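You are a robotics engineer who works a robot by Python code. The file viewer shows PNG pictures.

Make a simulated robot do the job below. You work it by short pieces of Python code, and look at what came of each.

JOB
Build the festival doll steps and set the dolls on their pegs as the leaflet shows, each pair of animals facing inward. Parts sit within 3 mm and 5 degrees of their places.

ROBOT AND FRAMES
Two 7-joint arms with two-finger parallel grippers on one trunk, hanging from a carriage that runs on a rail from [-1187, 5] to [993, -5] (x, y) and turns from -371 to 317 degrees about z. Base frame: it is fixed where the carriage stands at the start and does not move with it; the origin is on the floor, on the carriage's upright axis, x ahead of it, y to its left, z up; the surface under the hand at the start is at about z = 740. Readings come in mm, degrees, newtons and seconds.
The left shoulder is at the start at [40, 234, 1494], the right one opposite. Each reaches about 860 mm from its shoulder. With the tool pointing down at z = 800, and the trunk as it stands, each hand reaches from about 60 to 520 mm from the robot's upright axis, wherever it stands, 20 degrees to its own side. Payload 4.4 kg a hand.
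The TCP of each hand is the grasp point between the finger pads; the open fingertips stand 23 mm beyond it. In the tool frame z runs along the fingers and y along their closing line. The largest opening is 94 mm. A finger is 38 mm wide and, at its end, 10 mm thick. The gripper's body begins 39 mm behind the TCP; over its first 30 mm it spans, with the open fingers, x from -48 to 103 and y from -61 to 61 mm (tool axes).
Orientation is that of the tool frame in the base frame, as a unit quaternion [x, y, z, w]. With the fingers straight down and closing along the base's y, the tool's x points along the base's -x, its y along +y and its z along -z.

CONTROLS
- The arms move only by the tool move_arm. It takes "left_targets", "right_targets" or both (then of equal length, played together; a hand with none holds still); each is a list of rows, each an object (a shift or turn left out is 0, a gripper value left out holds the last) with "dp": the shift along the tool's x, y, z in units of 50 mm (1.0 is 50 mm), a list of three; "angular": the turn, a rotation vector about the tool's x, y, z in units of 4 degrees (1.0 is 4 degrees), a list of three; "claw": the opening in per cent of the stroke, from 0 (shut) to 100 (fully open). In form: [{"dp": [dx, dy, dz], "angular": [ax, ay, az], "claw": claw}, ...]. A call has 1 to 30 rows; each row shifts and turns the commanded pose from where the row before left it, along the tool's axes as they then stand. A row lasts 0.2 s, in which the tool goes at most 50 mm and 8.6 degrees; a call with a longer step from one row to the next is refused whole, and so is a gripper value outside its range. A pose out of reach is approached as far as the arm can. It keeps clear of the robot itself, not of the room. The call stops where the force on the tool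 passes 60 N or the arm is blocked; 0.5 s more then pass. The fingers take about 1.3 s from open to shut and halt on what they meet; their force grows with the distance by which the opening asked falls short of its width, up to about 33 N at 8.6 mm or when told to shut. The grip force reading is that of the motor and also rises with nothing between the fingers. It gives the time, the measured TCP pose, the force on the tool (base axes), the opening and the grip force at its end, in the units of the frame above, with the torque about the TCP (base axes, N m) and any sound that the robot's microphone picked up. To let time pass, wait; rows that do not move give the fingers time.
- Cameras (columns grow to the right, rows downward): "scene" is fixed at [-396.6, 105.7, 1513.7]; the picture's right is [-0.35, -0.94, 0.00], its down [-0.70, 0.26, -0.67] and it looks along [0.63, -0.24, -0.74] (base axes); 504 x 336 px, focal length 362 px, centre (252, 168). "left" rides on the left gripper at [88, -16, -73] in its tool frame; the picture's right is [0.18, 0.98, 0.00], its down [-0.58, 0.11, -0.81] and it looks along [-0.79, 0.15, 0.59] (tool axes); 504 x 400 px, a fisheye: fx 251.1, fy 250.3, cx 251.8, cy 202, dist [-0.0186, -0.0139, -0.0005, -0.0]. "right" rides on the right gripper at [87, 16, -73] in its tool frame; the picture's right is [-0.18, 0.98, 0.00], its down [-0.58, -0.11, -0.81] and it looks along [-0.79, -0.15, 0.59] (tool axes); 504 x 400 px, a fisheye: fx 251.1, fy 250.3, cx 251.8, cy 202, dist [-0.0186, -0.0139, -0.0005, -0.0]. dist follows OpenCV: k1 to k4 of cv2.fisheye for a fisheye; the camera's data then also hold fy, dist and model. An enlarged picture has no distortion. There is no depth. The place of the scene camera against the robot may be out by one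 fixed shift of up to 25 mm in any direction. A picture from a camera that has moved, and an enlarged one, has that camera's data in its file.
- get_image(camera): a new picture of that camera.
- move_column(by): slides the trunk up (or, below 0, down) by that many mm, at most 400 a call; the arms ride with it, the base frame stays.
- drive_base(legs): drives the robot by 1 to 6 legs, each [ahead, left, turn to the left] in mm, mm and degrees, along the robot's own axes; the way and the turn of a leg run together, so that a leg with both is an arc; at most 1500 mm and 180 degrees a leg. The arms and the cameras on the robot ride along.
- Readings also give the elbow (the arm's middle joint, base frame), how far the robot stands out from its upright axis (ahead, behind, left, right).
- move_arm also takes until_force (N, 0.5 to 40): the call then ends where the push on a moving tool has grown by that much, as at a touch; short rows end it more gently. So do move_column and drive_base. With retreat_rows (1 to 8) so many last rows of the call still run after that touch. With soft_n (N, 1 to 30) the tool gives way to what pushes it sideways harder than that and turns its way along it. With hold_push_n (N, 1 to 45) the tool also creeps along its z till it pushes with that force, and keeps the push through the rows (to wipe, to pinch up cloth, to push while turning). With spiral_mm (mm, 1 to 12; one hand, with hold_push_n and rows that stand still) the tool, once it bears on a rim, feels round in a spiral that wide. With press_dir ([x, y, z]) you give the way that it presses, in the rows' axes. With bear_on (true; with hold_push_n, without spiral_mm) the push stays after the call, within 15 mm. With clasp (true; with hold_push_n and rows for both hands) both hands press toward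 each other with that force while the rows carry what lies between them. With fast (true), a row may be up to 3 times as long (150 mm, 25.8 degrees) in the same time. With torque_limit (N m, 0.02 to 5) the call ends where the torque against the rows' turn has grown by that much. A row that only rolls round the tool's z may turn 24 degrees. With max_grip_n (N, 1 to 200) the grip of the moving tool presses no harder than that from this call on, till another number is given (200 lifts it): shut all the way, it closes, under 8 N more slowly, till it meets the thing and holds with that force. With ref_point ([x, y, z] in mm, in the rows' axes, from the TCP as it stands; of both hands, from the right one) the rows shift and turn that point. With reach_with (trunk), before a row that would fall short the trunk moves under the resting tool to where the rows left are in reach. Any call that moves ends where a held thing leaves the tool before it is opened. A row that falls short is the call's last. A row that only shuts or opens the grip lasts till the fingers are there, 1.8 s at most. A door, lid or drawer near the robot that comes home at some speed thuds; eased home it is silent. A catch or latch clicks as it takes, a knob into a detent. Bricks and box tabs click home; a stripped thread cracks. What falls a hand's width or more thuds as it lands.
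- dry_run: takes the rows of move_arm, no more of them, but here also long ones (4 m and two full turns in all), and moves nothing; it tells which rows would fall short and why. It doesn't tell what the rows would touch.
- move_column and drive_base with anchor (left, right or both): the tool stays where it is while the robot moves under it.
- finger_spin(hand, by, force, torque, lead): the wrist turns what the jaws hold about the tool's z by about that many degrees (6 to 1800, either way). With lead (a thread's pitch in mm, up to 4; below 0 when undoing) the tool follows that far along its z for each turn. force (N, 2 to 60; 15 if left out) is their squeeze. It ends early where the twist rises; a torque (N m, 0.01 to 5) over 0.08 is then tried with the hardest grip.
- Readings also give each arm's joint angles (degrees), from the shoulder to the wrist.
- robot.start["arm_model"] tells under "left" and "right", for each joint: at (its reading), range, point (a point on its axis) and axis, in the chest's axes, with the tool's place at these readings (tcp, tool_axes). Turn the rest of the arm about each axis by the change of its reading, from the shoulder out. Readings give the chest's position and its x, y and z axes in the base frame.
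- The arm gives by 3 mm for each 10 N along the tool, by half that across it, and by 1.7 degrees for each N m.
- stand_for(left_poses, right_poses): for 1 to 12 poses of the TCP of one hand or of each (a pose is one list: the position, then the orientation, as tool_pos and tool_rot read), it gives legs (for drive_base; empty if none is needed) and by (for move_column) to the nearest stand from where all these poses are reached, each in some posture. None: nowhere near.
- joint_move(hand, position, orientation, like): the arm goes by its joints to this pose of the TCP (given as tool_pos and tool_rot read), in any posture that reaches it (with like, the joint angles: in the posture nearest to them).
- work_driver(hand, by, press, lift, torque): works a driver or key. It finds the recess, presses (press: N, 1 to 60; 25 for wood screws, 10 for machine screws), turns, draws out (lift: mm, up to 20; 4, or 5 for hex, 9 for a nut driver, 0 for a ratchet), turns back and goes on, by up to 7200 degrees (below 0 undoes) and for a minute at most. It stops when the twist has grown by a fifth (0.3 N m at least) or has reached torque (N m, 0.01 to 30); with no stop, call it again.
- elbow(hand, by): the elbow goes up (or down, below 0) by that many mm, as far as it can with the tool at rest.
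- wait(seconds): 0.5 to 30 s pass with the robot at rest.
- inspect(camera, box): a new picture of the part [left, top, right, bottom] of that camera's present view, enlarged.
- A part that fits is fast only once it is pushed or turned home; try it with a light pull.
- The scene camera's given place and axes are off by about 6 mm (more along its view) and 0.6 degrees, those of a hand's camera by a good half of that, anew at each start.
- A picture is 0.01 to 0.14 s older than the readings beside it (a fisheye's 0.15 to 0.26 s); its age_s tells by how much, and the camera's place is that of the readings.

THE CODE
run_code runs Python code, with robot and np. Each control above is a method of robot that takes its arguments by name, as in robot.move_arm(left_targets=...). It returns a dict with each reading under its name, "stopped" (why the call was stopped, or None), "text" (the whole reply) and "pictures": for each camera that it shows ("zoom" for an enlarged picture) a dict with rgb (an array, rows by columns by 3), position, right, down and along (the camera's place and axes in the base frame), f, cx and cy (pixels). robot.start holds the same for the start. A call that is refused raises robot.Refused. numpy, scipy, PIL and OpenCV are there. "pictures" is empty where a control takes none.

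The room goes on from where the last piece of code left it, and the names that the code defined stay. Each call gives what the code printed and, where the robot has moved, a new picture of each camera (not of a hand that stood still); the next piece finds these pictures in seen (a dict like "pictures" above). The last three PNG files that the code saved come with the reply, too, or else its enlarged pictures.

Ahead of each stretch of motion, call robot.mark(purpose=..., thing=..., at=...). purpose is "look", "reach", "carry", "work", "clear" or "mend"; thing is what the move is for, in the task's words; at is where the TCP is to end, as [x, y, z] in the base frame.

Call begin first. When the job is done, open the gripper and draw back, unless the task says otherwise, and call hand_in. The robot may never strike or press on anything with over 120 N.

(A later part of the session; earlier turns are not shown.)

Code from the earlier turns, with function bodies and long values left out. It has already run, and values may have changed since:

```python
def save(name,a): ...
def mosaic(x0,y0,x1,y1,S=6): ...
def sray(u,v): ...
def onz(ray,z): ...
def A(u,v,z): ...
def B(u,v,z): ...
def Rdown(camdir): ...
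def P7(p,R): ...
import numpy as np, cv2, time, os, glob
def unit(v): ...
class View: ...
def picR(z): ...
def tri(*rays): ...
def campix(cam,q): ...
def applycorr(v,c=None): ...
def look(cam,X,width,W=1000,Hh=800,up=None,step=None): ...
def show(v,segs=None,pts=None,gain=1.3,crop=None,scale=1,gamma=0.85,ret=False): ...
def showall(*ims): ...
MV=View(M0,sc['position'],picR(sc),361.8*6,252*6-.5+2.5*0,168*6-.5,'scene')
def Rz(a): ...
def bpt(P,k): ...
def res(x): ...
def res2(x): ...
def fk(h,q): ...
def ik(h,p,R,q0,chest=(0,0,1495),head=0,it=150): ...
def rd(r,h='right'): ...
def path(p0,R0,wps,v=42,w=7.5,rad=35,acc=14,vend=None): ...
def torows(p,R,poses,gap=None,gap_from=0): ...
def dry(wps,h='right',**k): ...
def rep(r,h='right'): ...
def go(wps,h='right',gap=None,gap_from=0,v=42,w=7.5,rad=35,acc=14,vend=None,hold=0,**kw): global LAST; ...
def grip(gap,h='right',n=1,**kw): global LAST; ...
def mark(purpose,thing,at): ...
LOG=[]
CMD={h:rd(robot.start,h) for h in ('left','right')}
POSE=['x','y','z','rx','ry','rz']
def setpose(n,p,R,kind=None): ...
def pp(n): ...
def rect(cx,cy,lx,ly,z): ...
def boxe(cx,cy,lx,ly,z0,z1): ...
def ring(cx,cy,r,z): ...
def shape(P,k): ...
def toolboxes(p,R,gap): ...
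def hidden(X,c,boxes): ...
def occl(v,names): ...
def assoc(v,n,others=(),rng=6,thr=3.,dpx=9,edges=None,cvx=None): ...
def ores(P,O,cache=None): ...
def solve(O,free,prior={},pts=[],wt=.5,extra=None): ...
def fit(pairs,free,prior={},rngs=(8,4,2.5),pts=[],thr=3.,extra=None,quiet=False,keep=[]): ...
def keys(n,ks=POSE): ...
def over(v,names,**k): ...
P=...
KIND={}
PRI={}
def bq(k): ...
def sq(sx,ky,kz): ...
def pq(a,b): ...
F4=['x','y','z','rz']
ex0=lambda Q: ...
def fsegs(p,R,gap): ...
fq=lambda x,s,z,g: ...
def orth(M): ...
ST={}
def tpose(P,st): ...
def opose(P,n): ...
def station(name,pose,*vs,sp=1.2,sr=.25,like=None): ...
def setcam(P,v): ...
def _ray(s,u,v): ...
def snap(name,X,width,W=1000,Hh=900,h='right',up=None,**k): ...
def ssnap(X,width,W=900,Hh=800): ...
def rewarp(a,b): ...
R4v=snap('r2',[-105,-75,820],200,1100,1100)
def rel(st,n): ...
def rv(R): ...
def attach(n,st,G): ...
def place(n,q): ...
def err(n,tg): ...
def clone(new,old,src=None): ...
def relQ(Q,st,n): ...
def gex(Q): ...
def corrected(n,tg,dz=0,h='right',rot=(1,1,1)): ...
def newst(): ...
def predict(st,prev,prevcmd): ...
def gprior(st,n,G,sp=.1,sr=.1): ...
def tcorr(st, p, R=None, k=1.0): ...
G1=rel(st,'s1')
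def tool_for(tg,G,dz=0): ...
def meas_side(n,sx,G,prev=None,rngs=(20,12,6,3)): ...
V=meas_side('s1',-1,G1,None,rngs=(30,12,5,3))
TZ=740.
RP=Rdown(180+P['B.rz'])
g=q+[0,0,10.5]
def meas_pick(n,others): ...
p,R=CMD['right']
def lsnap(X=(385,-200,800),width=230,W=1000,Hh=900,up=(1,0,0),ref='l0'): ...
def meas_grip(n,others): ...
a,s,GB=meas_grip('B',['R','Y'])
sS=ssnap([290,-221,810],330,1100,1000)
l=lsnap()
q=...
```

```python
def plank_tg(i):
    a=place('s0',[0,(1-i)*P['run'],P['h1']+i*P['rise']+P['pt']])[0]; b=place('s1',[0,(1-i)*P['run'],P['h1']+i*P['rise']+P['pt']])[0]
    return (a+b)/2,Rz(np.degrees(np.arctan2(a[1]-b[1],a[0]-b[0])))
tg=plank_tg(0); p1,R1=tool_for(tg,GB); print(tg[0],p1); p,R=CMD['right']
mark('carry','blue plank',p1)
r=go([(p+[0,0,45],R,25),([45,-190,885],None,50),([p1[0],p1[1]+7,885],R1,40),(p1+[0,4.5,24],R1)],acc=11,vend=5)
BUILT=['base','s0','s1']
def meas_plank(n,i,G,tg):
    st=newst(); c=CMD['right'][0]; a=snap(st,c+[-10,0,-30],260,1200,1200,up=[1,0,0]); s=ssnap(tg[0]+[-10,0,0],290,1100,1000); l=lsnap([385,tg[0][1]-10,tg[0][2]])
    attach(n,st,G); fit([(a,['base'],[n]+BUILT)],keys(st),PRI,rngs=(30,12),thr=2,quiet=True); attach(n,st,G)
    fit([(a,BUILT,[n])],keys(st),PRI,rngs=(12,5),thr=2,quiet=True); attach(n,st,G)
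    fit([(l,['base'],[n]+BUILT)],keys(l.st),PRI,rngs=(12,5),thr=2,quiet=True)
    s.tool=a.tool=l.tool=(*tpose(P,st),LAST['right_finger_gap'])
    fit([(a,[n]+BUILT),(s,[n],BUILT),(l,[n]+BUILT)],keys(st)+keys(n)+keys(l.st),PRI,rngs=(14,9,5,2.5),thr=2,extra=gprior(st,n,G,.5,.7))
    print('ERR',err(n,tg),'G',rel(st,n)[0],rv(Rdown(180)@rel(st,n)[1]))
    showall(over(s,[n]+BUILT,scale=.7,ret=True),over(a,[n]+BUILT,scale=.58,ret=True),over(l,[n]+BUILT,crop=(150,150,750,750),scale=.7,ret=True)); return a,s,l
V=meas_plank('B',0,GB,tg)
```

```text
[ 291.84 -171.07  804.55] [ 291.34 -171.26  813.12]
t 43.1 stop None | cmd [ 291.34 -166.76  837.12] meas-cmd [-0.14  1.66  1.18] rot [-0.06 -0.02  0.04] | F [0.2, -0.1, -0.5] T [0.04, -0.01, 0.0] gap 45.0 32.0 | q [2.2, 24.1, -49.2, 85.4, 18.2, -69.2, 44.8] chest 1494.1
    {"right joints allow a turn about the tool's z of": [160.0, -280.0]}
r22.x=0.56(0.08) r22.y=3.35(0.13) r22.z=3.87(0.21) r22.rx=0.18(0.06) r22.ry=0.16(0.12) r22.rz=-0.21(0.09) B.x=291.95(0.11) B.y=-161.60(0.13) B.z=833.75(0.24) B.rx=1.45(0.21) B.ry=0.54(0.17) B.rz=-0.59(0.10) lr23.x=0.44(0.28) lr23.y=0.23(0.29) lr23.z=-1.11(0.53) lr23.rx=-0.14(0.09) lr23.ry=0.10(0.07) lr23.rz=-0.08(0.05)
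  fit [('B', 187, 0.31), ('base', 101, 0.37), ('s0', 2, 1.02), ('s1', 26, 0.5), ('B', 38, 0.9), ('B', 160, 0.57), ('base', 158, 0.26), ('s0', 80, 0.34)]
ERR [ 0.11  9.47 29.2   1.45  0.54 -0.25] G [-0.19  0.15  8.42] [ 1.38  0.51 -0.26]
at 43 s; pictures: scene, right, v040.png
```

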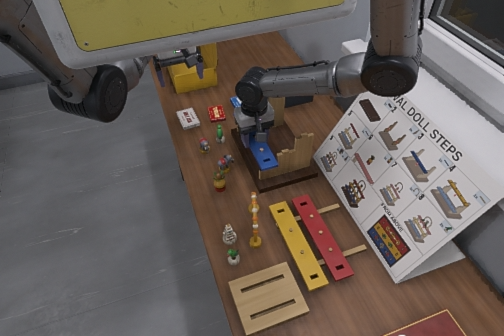

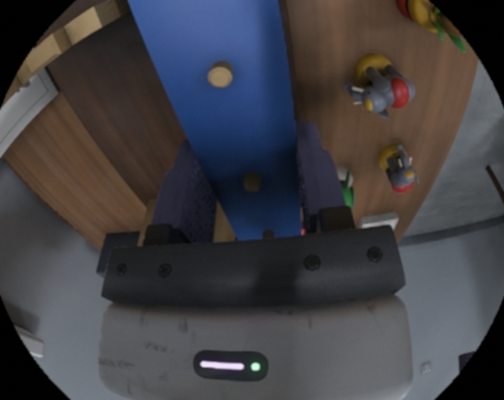

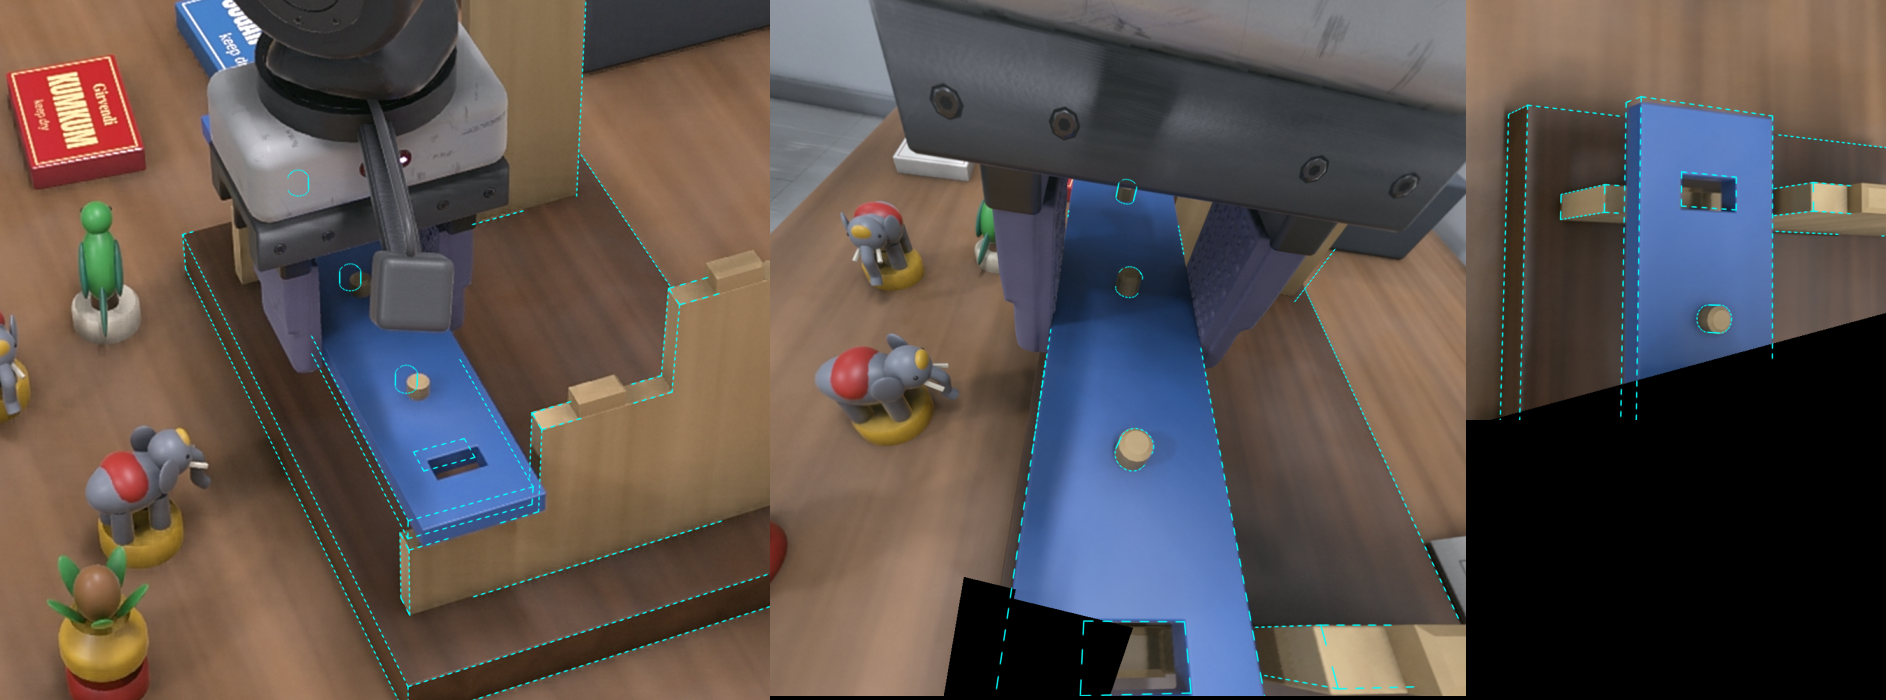

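```python
def st_from(st,n,G):
    q,Q=opose(P,n); R=Q@G[1].T; p=q-R@G[0]
    for k,a in zip(POSE,np.r_[p-ST[st][0],rv(R@ST[st][1].T)]): P[st+'.'+k]=float(a)
def toolboxes(p,R,gap):
    g=gap/2; b=[((-28,-54,-250),(28,54,-38.5)),((-50,-25,-250),(0,25,-45)),((72,-1,-100),(108,34,-58)),((-48,-48,-260),(48,48,-95)),((0,5,-105),(90,28,-80))]
    for s in(-1,1):
        for t,z in((11.5,23.5),(15,8)): b.append(((-19.5,min(s*(g+.55),s*(g+t)),-40),(19.5,max(s*(g+.55),s*(g+t)),z)))
    return [(p,R,np.array(l,float),np.array(u,float)) for l,u in b]
def fit_plank(V,n,G,tg):
    a,s,l=V; st=a.st
    for k in keys(st)+keys(l.st): P[k]=0.
    attach(n,st,G); pr=dict(PRI); pr.update({k:(P[k],2 if len(k.split('.')[1])==1 else .4) for k in keys(n)})
    s.tool=a.tool=l.tool=(*tpose(P,st),LAST['right_finger_gap'])
    fit([(s,[n],BUILT),(l,[n],BUILT)],keys(n),pr,rngs=(25,12,5),thr=3,quiet=True); print('first',err(n,tg)); st_from(st,n,G)
    s.tool=a.tool=l.tool=(*tpose(P,st),LAST['right_finger_gap'])
    fit([(a,[n]+BUILT),(s,[n],BUILT),(l,[n]+BUILT)],keys(st)+keys(n)+keys(l.st),PRI,rngs=(9,5,2.5),thr=2,extra=gprior(st,n,G,.3,.4))
    print('ERR',err(n,tg),'G',rel(st,n)[0],rv(Rdown(180)@rel(st,n)[1]))
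    showall(over(s,[n]+BUILT,crop=(300,300,1000,950),ret=True),over(a,[n]+BUILT,crop=(250,250,1000,1200),scale=.68,ret=True),over(l,[n]+BUILT,crop=(150,150,750,750),scale=.7,ret=True))
def meas_plank(n,i,G,tg):
    st=newst(); c=CMD['right'][0]; a=snap(st,c+[-10,0,-30],260,1200,1200,up=[1,0,0]); s=ssnap(tg[0]+[-10,0,0],290,1100,1000); l=lsnap([385,tg[0][1]-10,tg[0][2]])
    fit_plank((a,s,l),n,G,tg); return a,s,l
fit_plank(V,'B',GB,tg)
```

```text
first [-0.1   5.64 24.3  -0.15 -0.02  0.43]
r22.x=-0.35(0.10) r22.y=-0.43(0.10) r22.z=-0.06(0.16) r22.rx=0.08(0.04) r22.ry=-0.12(0.10) r22.rz=0.24(0.07) B.x=291.42(0.09) B.y=-165.21(0.10) B.z=829.64(0.18) B.rx=0.13(0.18) B.ry=-0.06(0.10) B.rz=0.06(0.06) lr23.x=0.14(0.28) lr23.y=-0.40(0.28) lr23.z=0.82(0.40) lr23.rx=0.16(0.07) lr23.ry=0.14(0.07) lr23.rz=0.00(0.05)
  fit [('B', 232, 0.36), ('base', 122, 0.25), ('s0', 18, 1.9), ('s1', 17, 0.07), ('B', 172, 0.45), ('B', 197, 0.23), ('base', 158, 0.28), ('s0', 85, 0.35)]
ERR [-0.41  5.86 25.09  0.13 -0.06  0.4 ] G [-0.54  0.32  8.6 ] [ 0.17  0.18 -0.06]
at 43 s; pictures: v041.png
```

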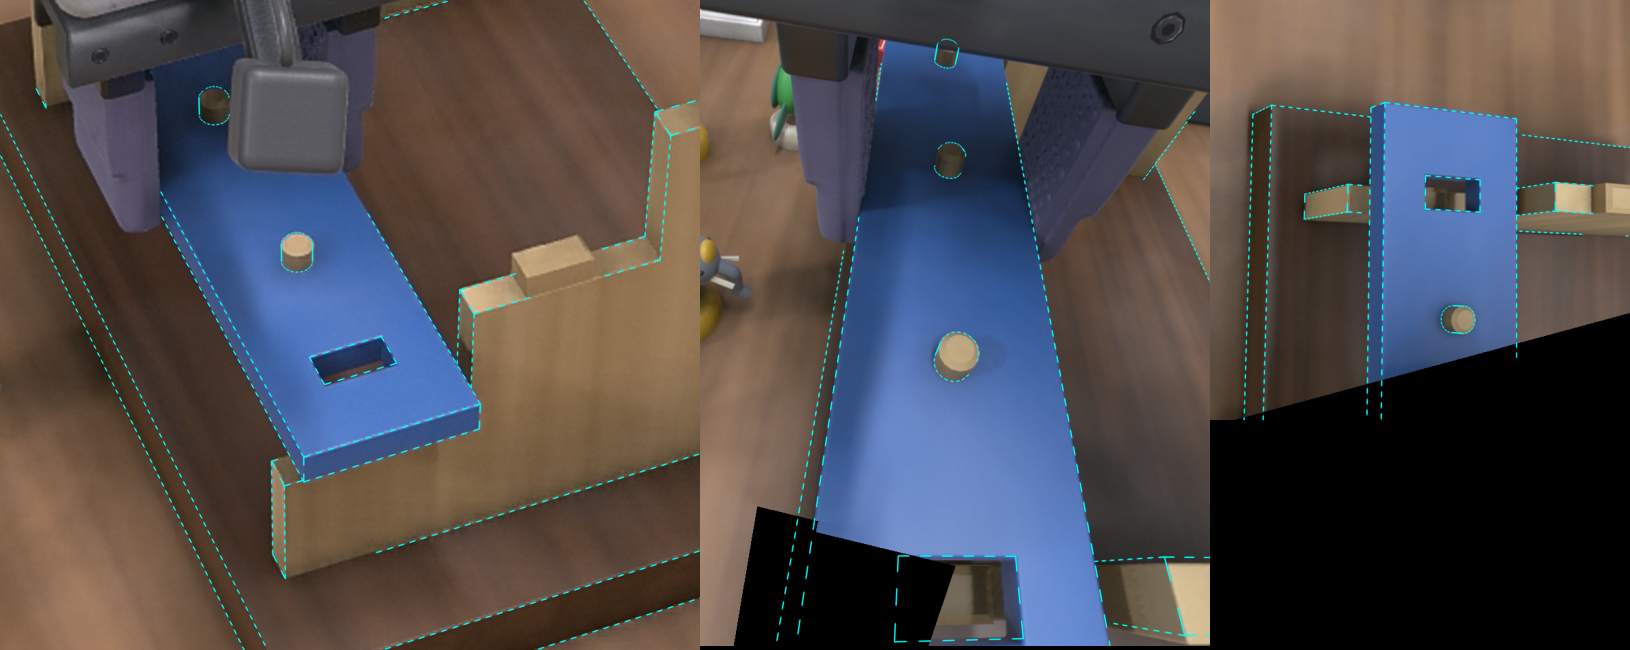

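```python
r=go([corrected('B',tg,19,rot=(0,0,1)),corrected('B',tg,11,rot=(0,0,1))],v=8,acc=5,rad=3,vend=3)
V=meas_plank('B',0,GB,tg)
```

```text
t 44.5 stop None | cmd [ 291.74 -172.63  823.03] meas-cmd [ 0.86 -0.67  0.47] rot [-0.06 -0.14 -0.13] | F [-0.5, 0.2, 0.6] T [-0.03, -0.03, -0.02] gap 45.0 33.0 | q [3.0, 23.9, -50.0, 82.0, 18.9, -66.3, 44.7] chest 1494.1
    {"right joints allow a turn about the tool's z of": [160.0, -280.0]}
first [ 1.17 -1.07  9.91 -0.09  0.01 -0.21]
r24.x=-0.07(0.05) r24.y=0.92(0.09) r24.z=-0.31(0.12) r24.rx=-0.14(0.04) r24.ry=0.08(0.09) r24.rz=0.21(0.06) B.x=293.02(0.07) B.y=-172.15(0.08) B.z=814.62(0.16) B.rx=-0.01(0.19) B.ry=0.04(0.10) B.rz=-0.60(0.06) lr25.x=0.42(0.29) lr25.y=-0.33(0.28) lr25.z=0.07(0.48) lr25.rx=0.03(0.08) lr25.ry=0.08(0.07) lr25.rz=-0.09(0.05)
  fit [('B', 235, 0.31), ('base', 121, 0.19), ('s0', 15, 2.09), ('s1', 26, 0.88), ('B', 172, 0.39), ('B', 190, 0.26), ('base', 164, 0.32), ('s0', 88, 0.33)]
ERR [ 1.18 -1.08 10.07 -0.01  0.04 -0.27] G [-0.46  0.27  8.57] [ 0.24  0.19 -0.12]
at 45 s; pictures: scene, right, v042.png
```

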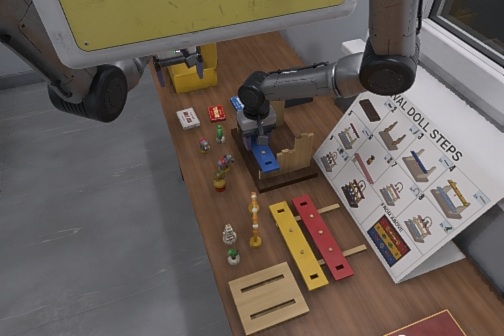

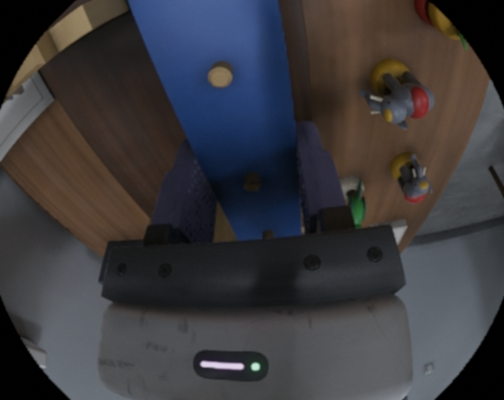

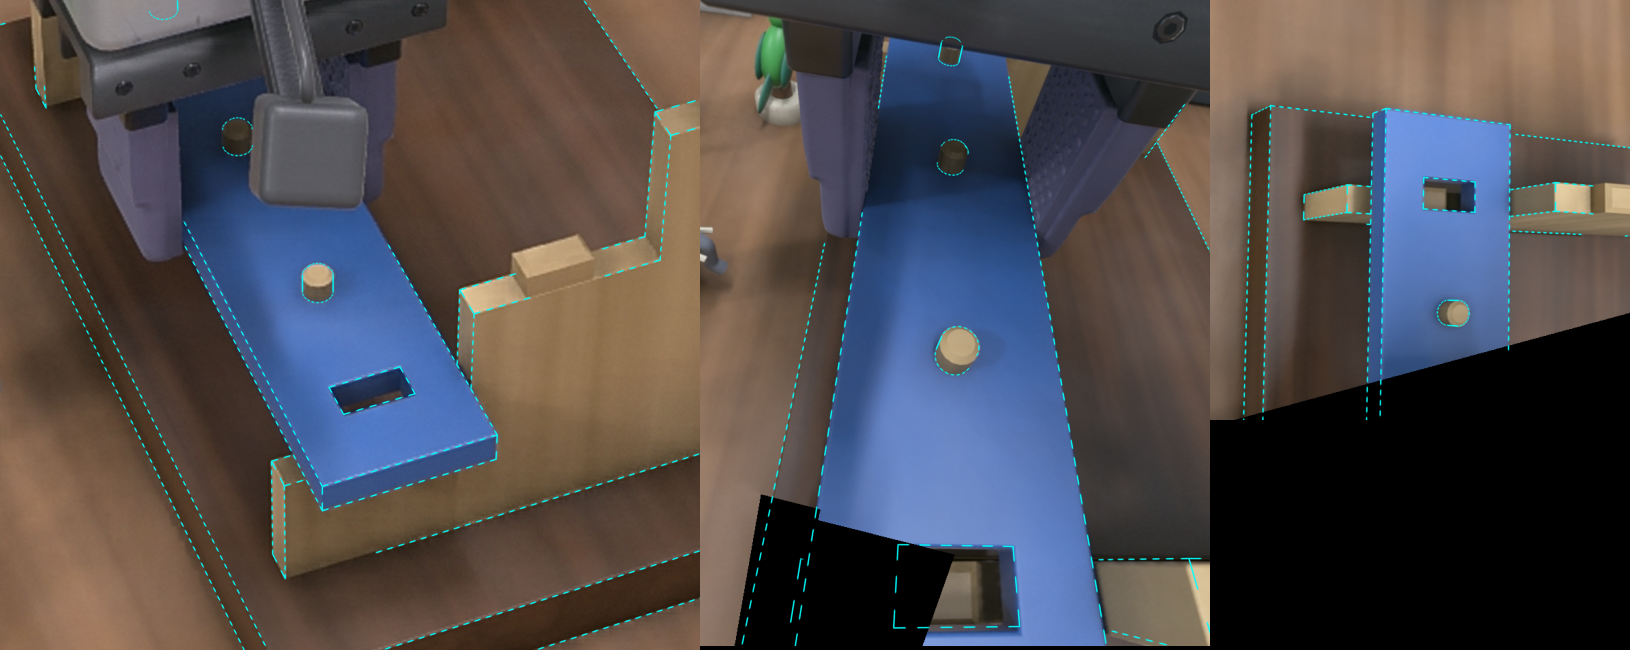

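```python
def insert(n,tg,k=.65,over_=2.2,force=8,first=1.,kr=.5):
    e=err(n,tg); p,R=CMD['right']; R=Rz(-kr*e[5])@R; d=np.array([-k*e[0],-k*e[1],0])
    return go([(p+d-[0,0,first],R),(p+d-[0,0,e[2]+over_],R)],v=4,acc=4,rad=1,until_force=force)
r=insert('B',tg)
V=meas_plank('B',0,GB,tg)
```

```text
t 45.7 stop stopped in row 3 (right hand): the force on the tool changed by as much as was asked; the commanded pose now lies on the row's line, as far along as the tool got | cmd [ 290.97 -171.93  810.76] meas-cmd [ 0.93 -0.47 13.64] rot [-0.06 -0.14 -0.27] | F [0.2, 0.4, 0.3] T [0.02, 0.07, 0.01] gap 45.0 32.6 | q [3.0, 23.7, -50.0, 81.8, 18.8, -66.3, 44.7] chest 1494.1
    {"right joints allow a turn about the tool's z of": [160.0, -280.0], 'stopped in row 3 (right hand)': "the force on the tool changed by as much as was asked; the commanded pose now lies on the row's line, as far along as the tool got"}
first [ 1.03 -0.4   8.92 -0.06  0.17 -0.15]
r26.x=0.68(0.04) r26.y=0.47(0.07) r26.z=-2.32(0.11) r26.rx=-0.05(0.04) r26.ry=0.09(0.08) r26.rz=0.23(0.05) B.x=293.02(0.08) B.y=-171.71(0.08) B.z=813.49(0.15) B.rx=0.01(0.19) B.ry=0.12(0.09) B.rz=-0.61(0.05) lr27.x=0.39(0.30) lr27.y=-0.62(0.28) lr27.z=0.62(0.45) lr27.rx=0.10(0.08) lr27.ry=0.09(0.07) lr27.rz=-0.07(0.05)
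  fit [('B', 237, 0.34), ('base', 121, 0.1), ('s0', 21, 0.18), ('s1', 31, 0.54), ('B', 169, 0.45), ('B', 189, 0.29), ('base', 163, 0.34), ('s0', 86, 0.33)]
ERR [ 1.18 -0.64  8.94  0.01  0.12 -0.27] G [-0.42  0.25  8.6 ] [ 0.18  0.25 -0.15]
at 46 s; pictures: scene, v043.png
```

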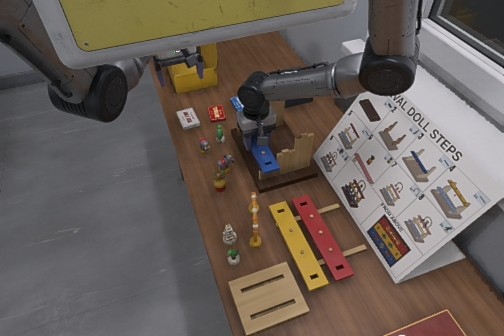

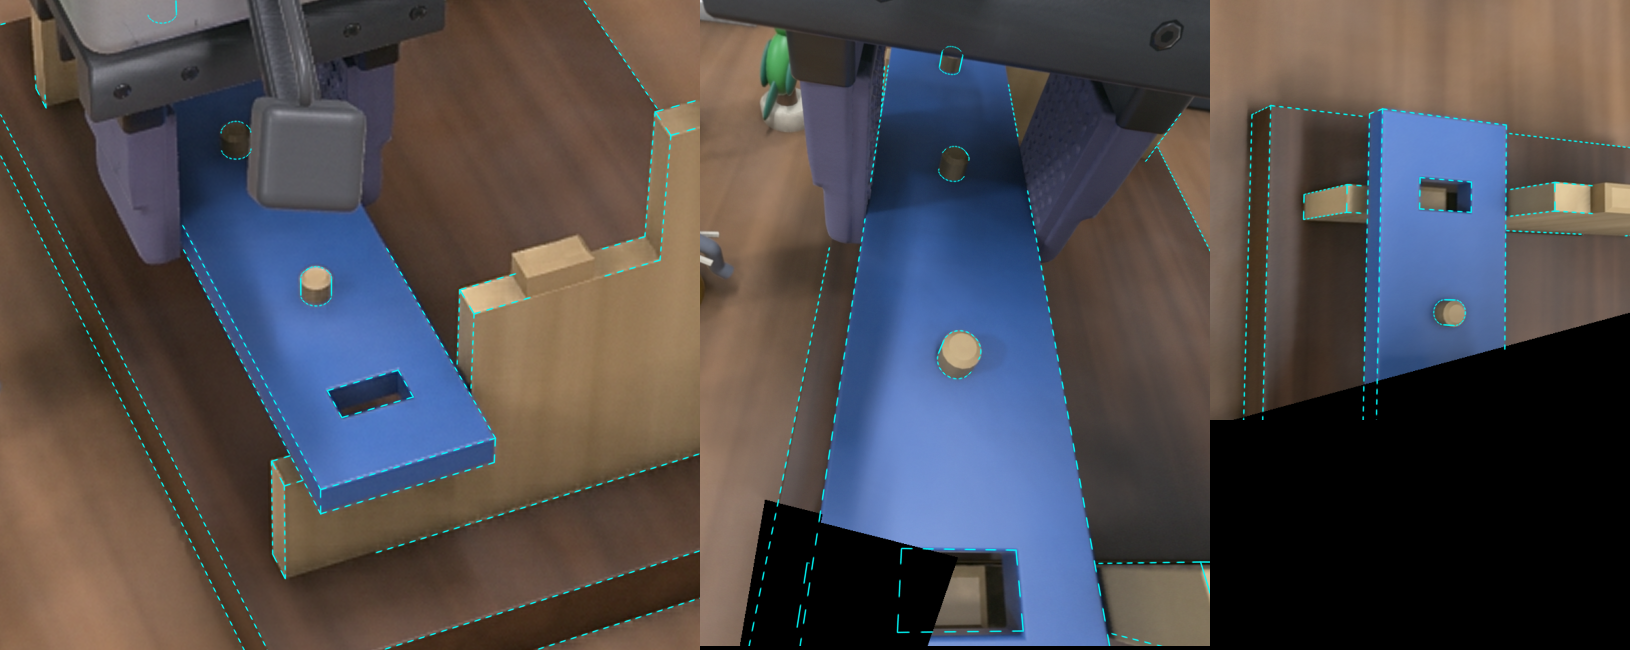

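```python
def go(wps,h='right',gap=None,gap_from=0,v=42,w=7.5,rad=35,acc=14,vend=None,hold=0,**kw):
    global LAST
    st0=CMD[h]; poses=path(*CMD[h],wps,v,w,rad,acc,vend); poses+=[poses[-1]]*hold
    assert len(poses)<=30,len(poses)
    r=robot.move_arm(**{h+'_targets':torows(*CMD[h],poses,gap,gap_from)},**kw)
    CMD[h]=poses[-1]; LAST=r
    if r['stopped']:
        ps=[st0]+poses; m=rd(r,h)[0]; c=[(a[0]+t*(b[0]-a[0]),b[1]) for a,b in zip(ps,ps[1:]) for t in np.linspace(0,1,30)]
        CMD[h]=min(c,key=lambda a:np.linalg.norm(a[0]-m))
    rep(r,h); return r
def rep(r,h='right'):
    p,R=rd(r,h); LOG.append((h,CMD[h][0].copy(),CMD[h][1].copy(),{k:v for k,v in r.items() if k!='pictures'}))
    print('t',r['clock'],'stop',r['stopped'],'| cmd',CMD[h][0],'meas-cmd',p-CMD[h][0],'rot',rv(R@CMD[h][1].T),'| F',r.get(h+'_mean force',r[h+'_wrist_force']),'T',r[h+'_ft_torque'],'gap',r[h+'_finger_gap'],r[h+'_finger_force'],'| q',r[h+'_joint angles'],'chest',r['chest position'][2])
    ex={k:v for k,v in r.items() if k not in robot.start and 'mean' not in k and 'allow' not in k and 'stopped' not in k}
    ls=[l for l in r['text'].split('\n') if l.split(':')[0] not in r]
    if ex or ls: print('   ',ex,ls)
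CMD['right']=(np.array([290.97,-171.93,823.0]),LOG[-1][2])
p,R=CMD['right']
r=go([(p+[-1.1,.5,.3],R)],v=4,acc=4)
V=meas_plank('B',0,GB,tg)
```

```text
t 46.6 stop None | cmd [ 289.87 -171.43  823.3 ] meas-cmd [ 1.23 -0.27  1.  ] rot [-0.06 -0.14 -0.27] | F [-0.8, -0.1, -1.7] T [-0.01, -0.04, 0.0] gap 45.0 33.1 | q [2.8, 23.9, -50.0, 82.2, 18.8, -66.4, 44.8] chest 1494.1
first [-0.13  0.07  9.86 -0.07  0.19 -0.16]
r28.x=0.37(0.04) r28.y=0.34(0.08) r28.z=-1.19(0.11) r28.rx=0.03(0.04) r28.ry=0.11(0.08) r28.rz=0.29(0.05) B.x=291.89(0.08) B.y=-171.09(0.08) B.z=814.58(0.15) B.rx=0.05(0.19) B.ry=0.06(0.10) B.rz=-0.52(0.05) lr29.x=0.33(0.30) lr29.y=-0.47(0.28) lr29.z=0.72(0.43) lr29.rx=0.12(0.08) lr29.ry=0.13(0.07) lr29.rz=-0.06(0.05)
  fit [('B', 237, 0.27), ('base', 117, 0.22), ('s0', 12, 0.27), ('s1', 57, 0.45), ('B', 170, 0.53), ('B', 189, 0.28), ('base', 163, 0.33), ('s0', 87, 0.31)]
ERR [ 0.06 -0.02 10.03  0.05  0.06 -0.19] G [-0.41  0.28  8.53] [ 0.13  0.18 -0.12]
at 47 s; pictures: scene, v044.png
```

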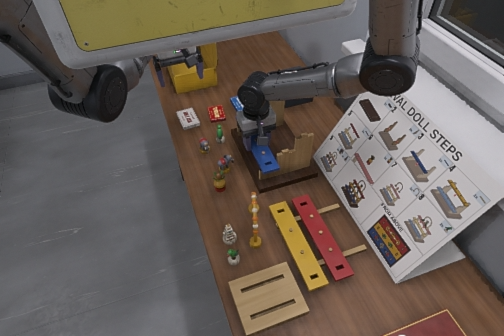

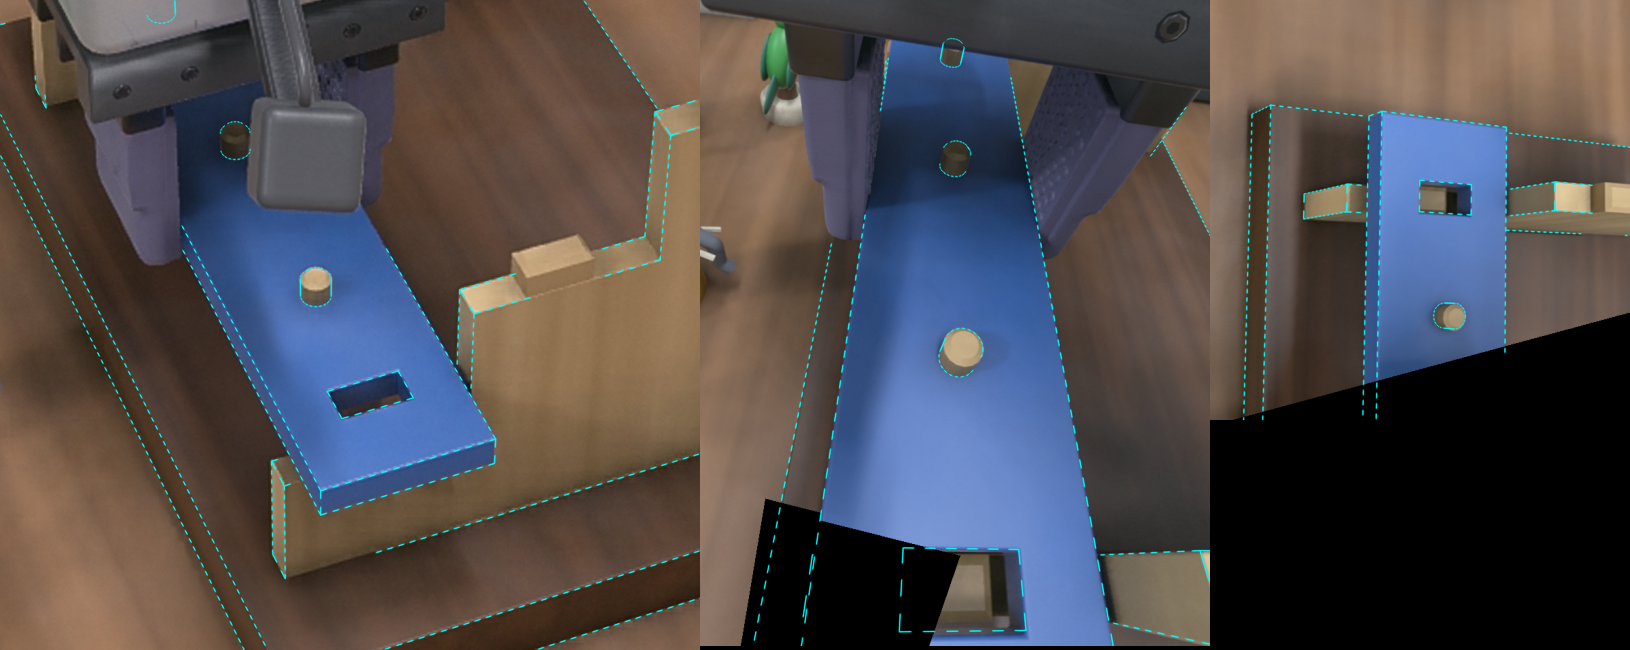

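```python
p,R=CMD['right']
r=go([(p+[.2,0,-1.5],R),(p+[.3,0,-12.3],R)],v=3,acc=3,rad=1,until_force=9)
V=meas_plank('B',0,GB,tg)
```

```text
t 47.8 stop stopped in row 4 (right hand): the force on the tool changed by as much as was asked; the commanded pose now lies on the row's line, as far along as the tool got | cmd [ 289.99 -171.43  822.34] meas-cmd [-1.19  1.63 -0.14] rot [-0.06 -0.25 -0.15] | F [0.2, 0.1, -0.5] T [0.03, -0.01, -0.01] gap 45.0 32.9 | q [2.7, 23.7, -50.0, 82.0, 18.5, -66.3, 44.8] chest 1494.1
first [-1.27  0.75  8.61 -0.07  0.03 -0.18]
r30.x=1.60(0.04) r30.y=-0.82(0.08) r30.z=-0.35(0.11) r30.rx=0.00(0.04) r30.ry=0.12(0.08) r30.rz=0.18(0.05) B.x=290.85(0.08) B.y=-170.35(0.08) B.z=813.26(0.15) B.rx=0.03(0.19) B.ry=-0.03(0.10) B.rz=-0.51(0.06) lr31.x=0.38(0.30) lr31.y=-0.33(0.29) lr31.z=0.52(0.45) lr31.rx=0.11(0.08) lr31.ry=0.13(0.07) lr31.rz=-0.06(0.05)
  fit [('B', 236, 0.24), ('base', 119, 0.24), ('s0', 9, 0.36), ('s1', 66, 0.48), ('B', 171, 0.39), ('B', 187, 0.27), ('base', 163, 0.3), ('s0', 87, 0.32)]
ERR [-0.99  0.72  8.71  0.03 -0.03 -0.18] G [-0.41  0.29  8.59] [ 0.14  0.19 -0.12]
at 48 s; pictures: scene, v045.png
```

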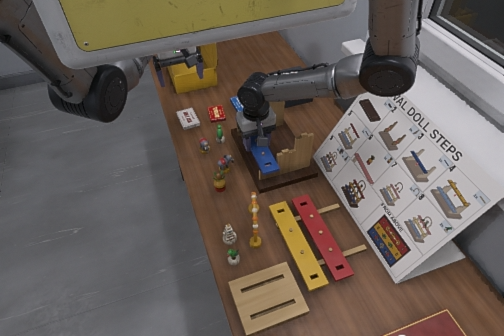

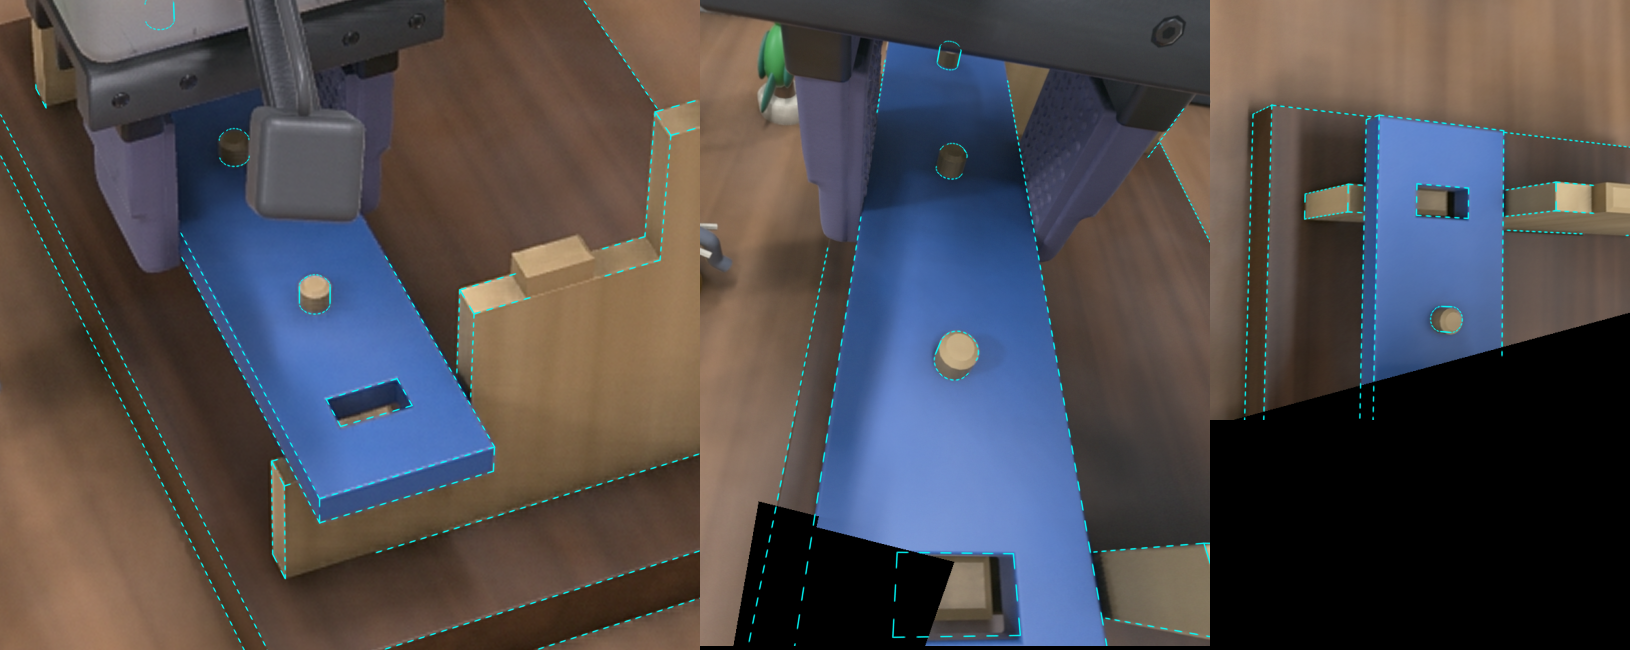

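```python
def tabsegs(n,i,h=8):
    q,Q=opose(P,n); z=P['h1']+i*P['rise']; return [np.array(e)@Q.T+q for e in rect(0,(1-i)*P['run'],9,18,z+h-1.5)+rect(0,(1-i)*P['run'],6,15,z+h)]
c=snap(V[0].st,place('B',[-92,0,-4])[0],45,700,600,up=[1,0,0]); l=look('left',place('B',[95,0,-4])[0],45,700,600,up=[1,0,0]); l.st=V[2].st
showall(show(c,gain=1.8,ret=True),show(l,gain=1.8,ret=True))
setcam(P,R4v); q,Q=opose(P,'s1b')
show(R4v,segs=tabsegs('s1b',2),crop=(0,250,250,480),scale=3.5)
def holesegs(n):
    q,Q=opose(P,n); return [np.array(e)@Q.T+q for sx in(-1,1) for e in rect(95*sx,0,10,19,-9)]
showall(over(c,[],segs=tabsegs('s1',0)+holesegs('B'),gain=1.8,ret=True),over(l,[],segs=tabsegs('s0',0)+holesegs('B'),gain=1.8,ret=True))
```

```text
at 48 s; pictures: v046.png, v047.png, v048.png
```

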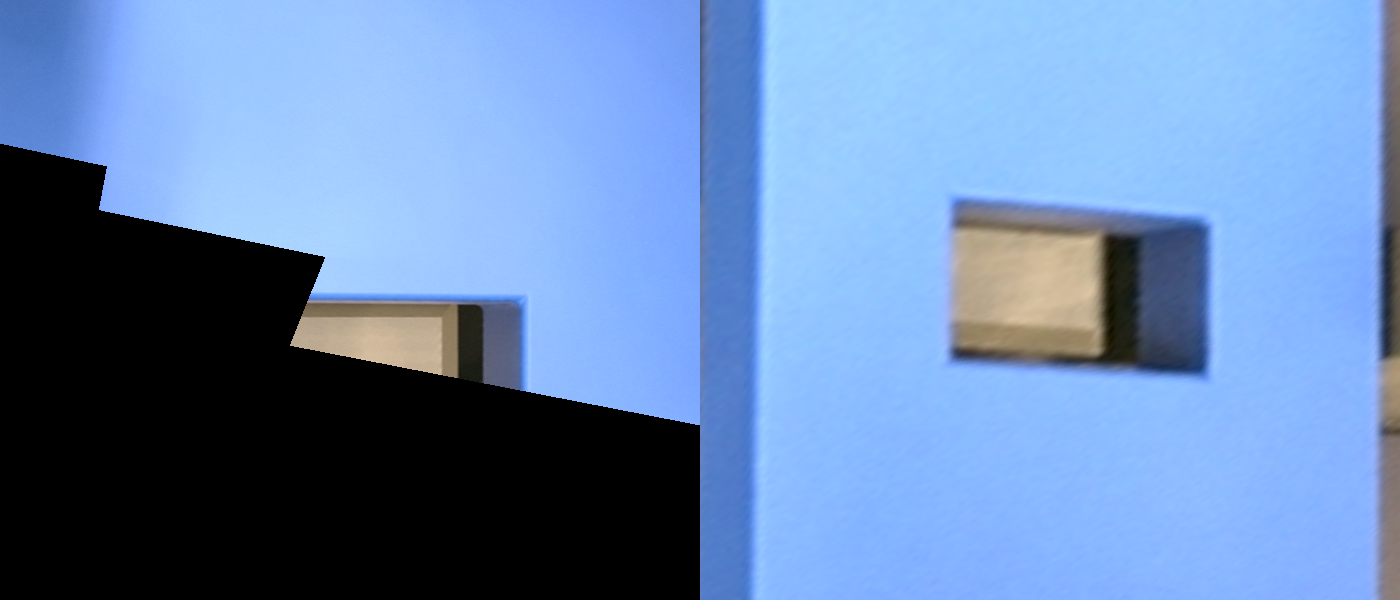

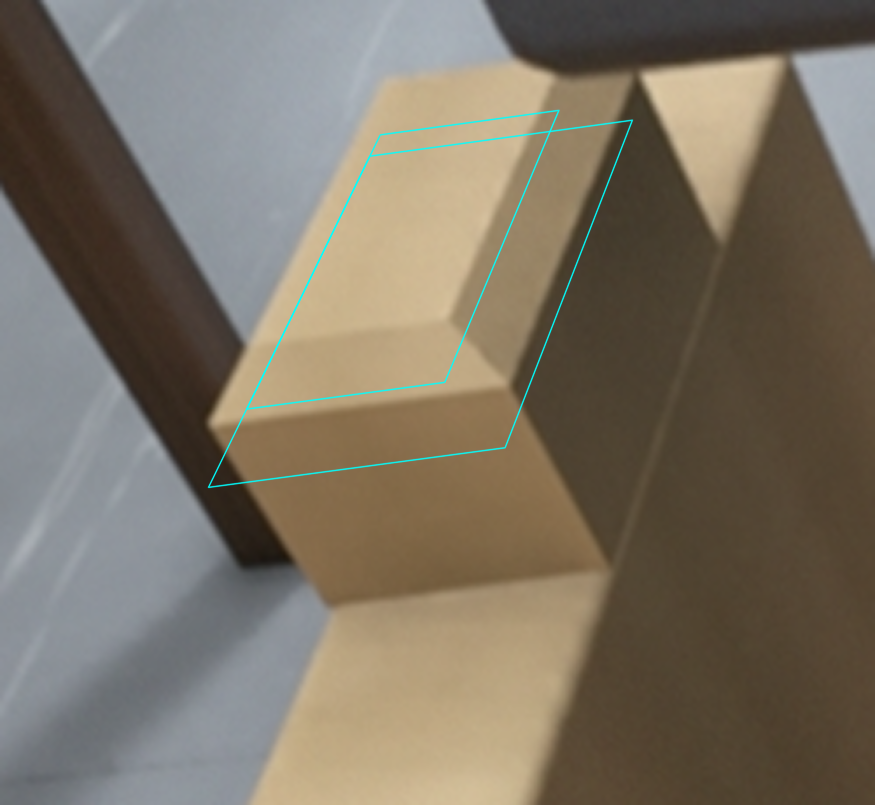

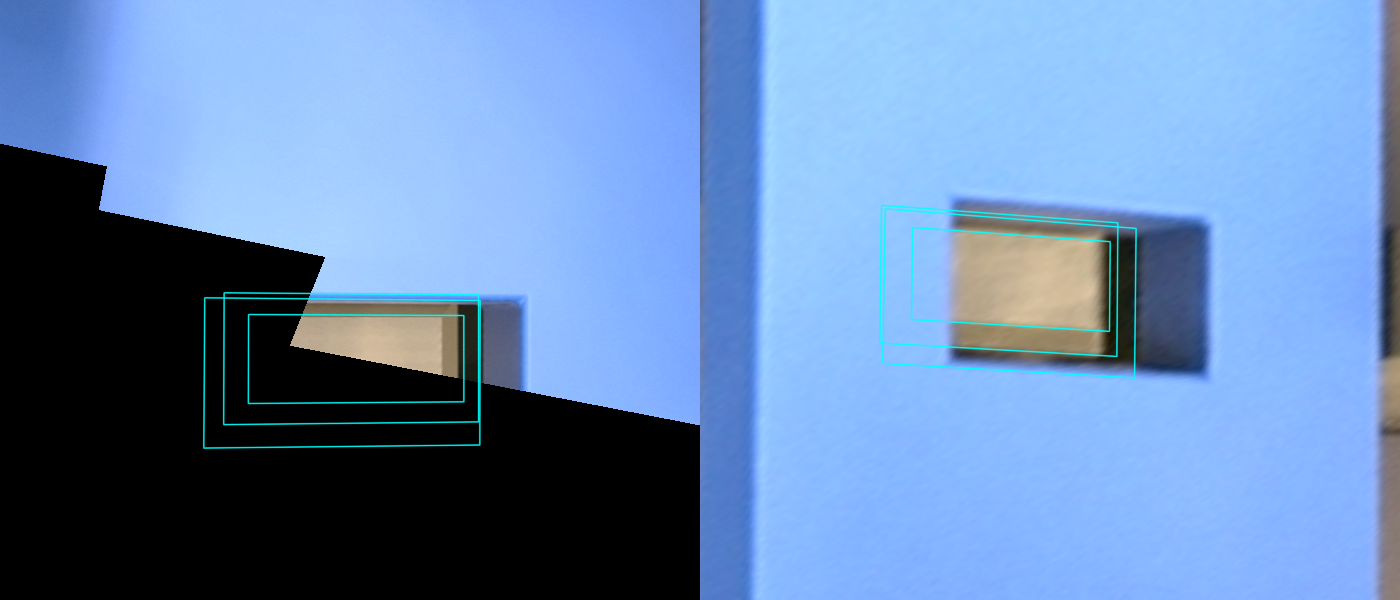

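```python
def plank_tg(i):
    q=[0,(1-i)*P['run']+2,P['h1']+i*P['rise']+P['pt']]; a=place('s0',q)[0]; b=place('s1',q)[0]
    return (a+b)/2,Rz(np.degrees(np.arctan2(a[1]-b[1],a[0]-b[0])))
tg=plank_tg(0); p,R=CMD['right']
mark('carry','blue plank',p+[.7,1.5,-9])
r=go([(p+[.7,1.5,-.2],R),(p+[.7,1.5,-11.5],R)],v=3,acc=3,rad=1,until_force=10)
V=meas_plank('B',0,GB,tg)
```

```text
t 49.7 stop stopped in row 6 (right hand): the force on the tool changed by as much as was asked; the commanded pose now lies on the row's line, as far along as the tool got | cmd [ 290.69 -169.93  815.29] meas-cmd [-0.99  1.03  0.01] rot [-0.06 -0.14 -0.27] | F [0.4, -0.3, 1.4] T [0.01, 0.04, -0.01] gap 45.0 33.6 | q [3.0, 22.8, -50.0, 79.8, 18.4, -65.0, 44.4] chest 1494.1
first [-0.69  0.08  0.7  -0.02  0.04 -0.11]
r32.x=1.46(0.04) r32.y=-0.55(0.08) r32.z=-1.59(0.10) r32.rx=-0.00(0.04) r32.ry=0.24(0.08) r32.rz=0.29(0.06) B.x=291.33(0.06) B.y=-169.15(0.08) B.z=805.22(0.15) B.rx=-0.08(0.20) B.ry=0.05(0.09) B.rz=-0.49(0.06) lr33.x=1.08(0.30) lr33.y=-0.37(0.29) lr33.z=0.17(0.42) lr33.rx=0.07(0.08) lr33.ry=0.24(0.07) lr33.rz=-0.08(0.05)
  fit [('B', 235, 0.29), ('base', 119, 0.32), ('s0', 4, 2.31), ('s1', 69, 0.58), ('B', 171, 0.54), ('B', 187, 0.23), ('base', 187, 0.36), ('s0', 89, 0.15)]
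ERR [-0.52 -0.08  0.67 -0.08  0.05 -0.16] G [-0.17  0.32  8.49] [ 0.04  0.04 -0.09]
at 50 s; pictures: scene, right, v049.png
```

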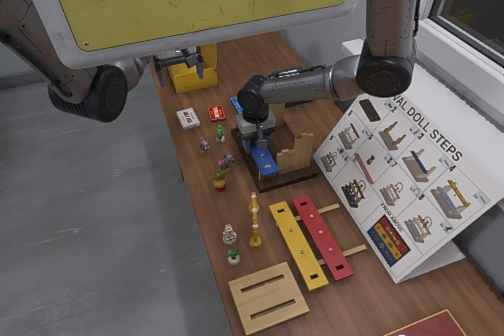

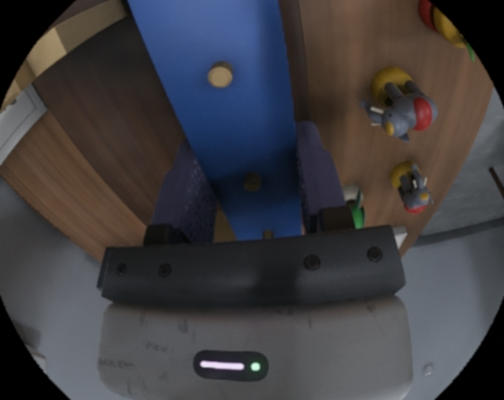

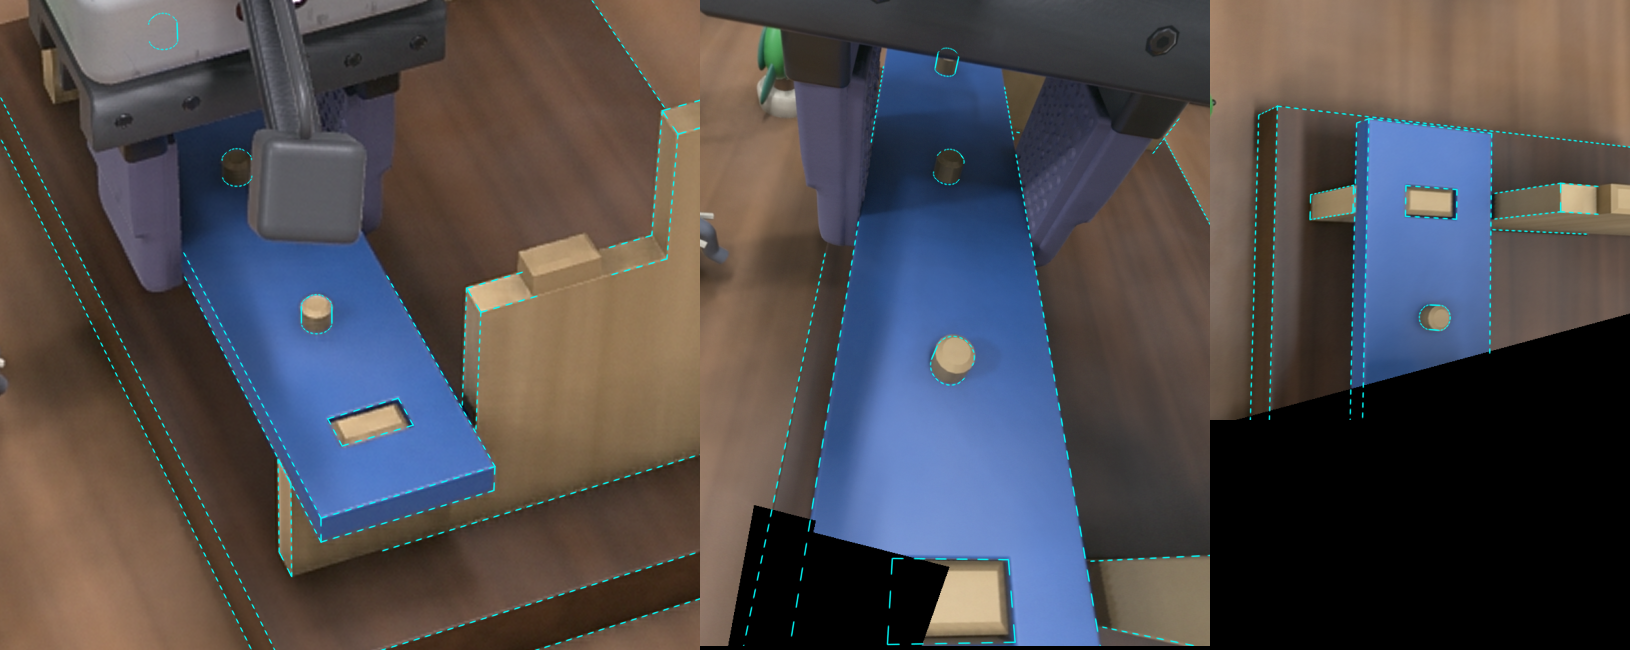

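```python
p,R=CMD['right']; mark('clear','blue plank',p+[0,0,80])
r=grip(54)
q,Q=opose(P,'Y'); RP=Rdown(180+P['Y.rz']-.2); g=q+[0,0,10]
mark('reach','yellow plank',g)
r=go([(p+[0,0,85],R,40),([g[0],g[1]-2,897],RP,55),(g+[0,0,30],RP)],acc=12,vend=6)
a=meas_pick('Y',['R'])
BUILT=['base','s0','s1','B']
def meas_built():
    s=ssnap([290,-215,820],340,1100,1000); l=lsnap()
    fit([(l,['base'],BUILT)],keys(l.st),PRI,rngs=(12,5),thr=2,quiet=True)
    fr=keys(l.st)+keys('base',['x','y','rz'])+keys('s0',['x','y','rz','ry'])+keys('s1',['x','y','rz','ry'])+sum([keys(n,F4) for n in BUILT[3:6]],[])
    def ex(Q):
        p,R=opose(Q,'base'); r=[(opose(Q,n)[0]-p-R@[95*sx,0,0])[:2]/.3 for n,sx in(('s0',1),('s1',-1))]
        return np.concatenate(r)
    pr={k:v for k,v in PRI.items() if k not in('s0.x','s0.y','s1.x','s1.y')}
    fit([(s,BUILT),(l,BUILT)],fr,pr,rngs=(9,5,2.5),thr=2,extra=ex)
    for i,n in enumerate(BUILT[3:6]): print(n,err(n,plank_tg(i)))
    return s,l
sS,l=meas_built(); showall(over(sS,BUILT,scale=.75,ret=True),over(a,['Y','R'],scale=.68,gain=1.1,ret=True))
```

```text
t 50.5 stop None | cmd [ 290.69 -169.93  815.29] meas-cmd [-1.09  1.03  0.01] rot [-0.06 -0.14 -0.27] | F [0.36, -0.06, 0.15] T [0.01, -0.03, 0.02] gap 53.8 0.0 | q [3.0, 22.8, -50.0, 79.8, 18.4, -65.0, 44.4] chest 1494.1
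t 54.2 stop None | cmd [ -18.62 -157.94  801.06] meas-cmd [-0.08  0.14 -1.16] rot [-0.12 -0.34 -0.31] | F [0.4, 0.4, 0.5] T [0.02, 0.01, -0.01] gap 53.8 0.0 | q [-26.9, 28.0, -58.3, 89.9, -12.0, -53.5, 69.7] chest 1494.1
r34.x=0.38(0.11) r34.y=-0.31(0.07) r34.z=-0.89(0.11) r34.rx=-0.02(0.10) r34.ry=0.19(0.07) r34.rz=0.31(0.03)
  fit [('Y', 304, 0.16), ('R', 240, 0.27)]
tool-plank [ 0.3  -0.16 37.95] [-0.14 -0.15 -0.19]
lr35.x=0.30(0.47) lr35.y=-0.32(0.25) lr35.z=0.61(0.41) lr35.rx=0.07(0.07) lr35.ry=0.06(0.10) lr35.rz=-0.02(0.07) base.x=291.51(0.13) base.y=-221.31(0.06) base.rz=-0.26(0.04) s0.x=386.33(0.19) s0.y=-221.91(0.08) s0.rz=-0.23(0.09) s0.ry=0.08(0.13) s1.x=196.54(0.31) s1.y=-220.70(0.18) s1.rz=-0.26(0.25) s1.ry=-0.05(0.23) B.x=291.03(0.17) B.y=-169.06(0.09) B.z=805.46(0.21) B.rz=-0.51(0.04)
  fit [('base', 187, 0.21), ('s0', 134, 0.32), ('s1', 36, 0.48), ('B', 318, 0.19), ('base', 184, 0.36), ('s0', 90, 0.25), ('B', 196, 0.25)]
B [-0.63  0.09  0.91 -0.08  0.05 -0.15]
at 54 s; pictures: scene, right, v050.png
```

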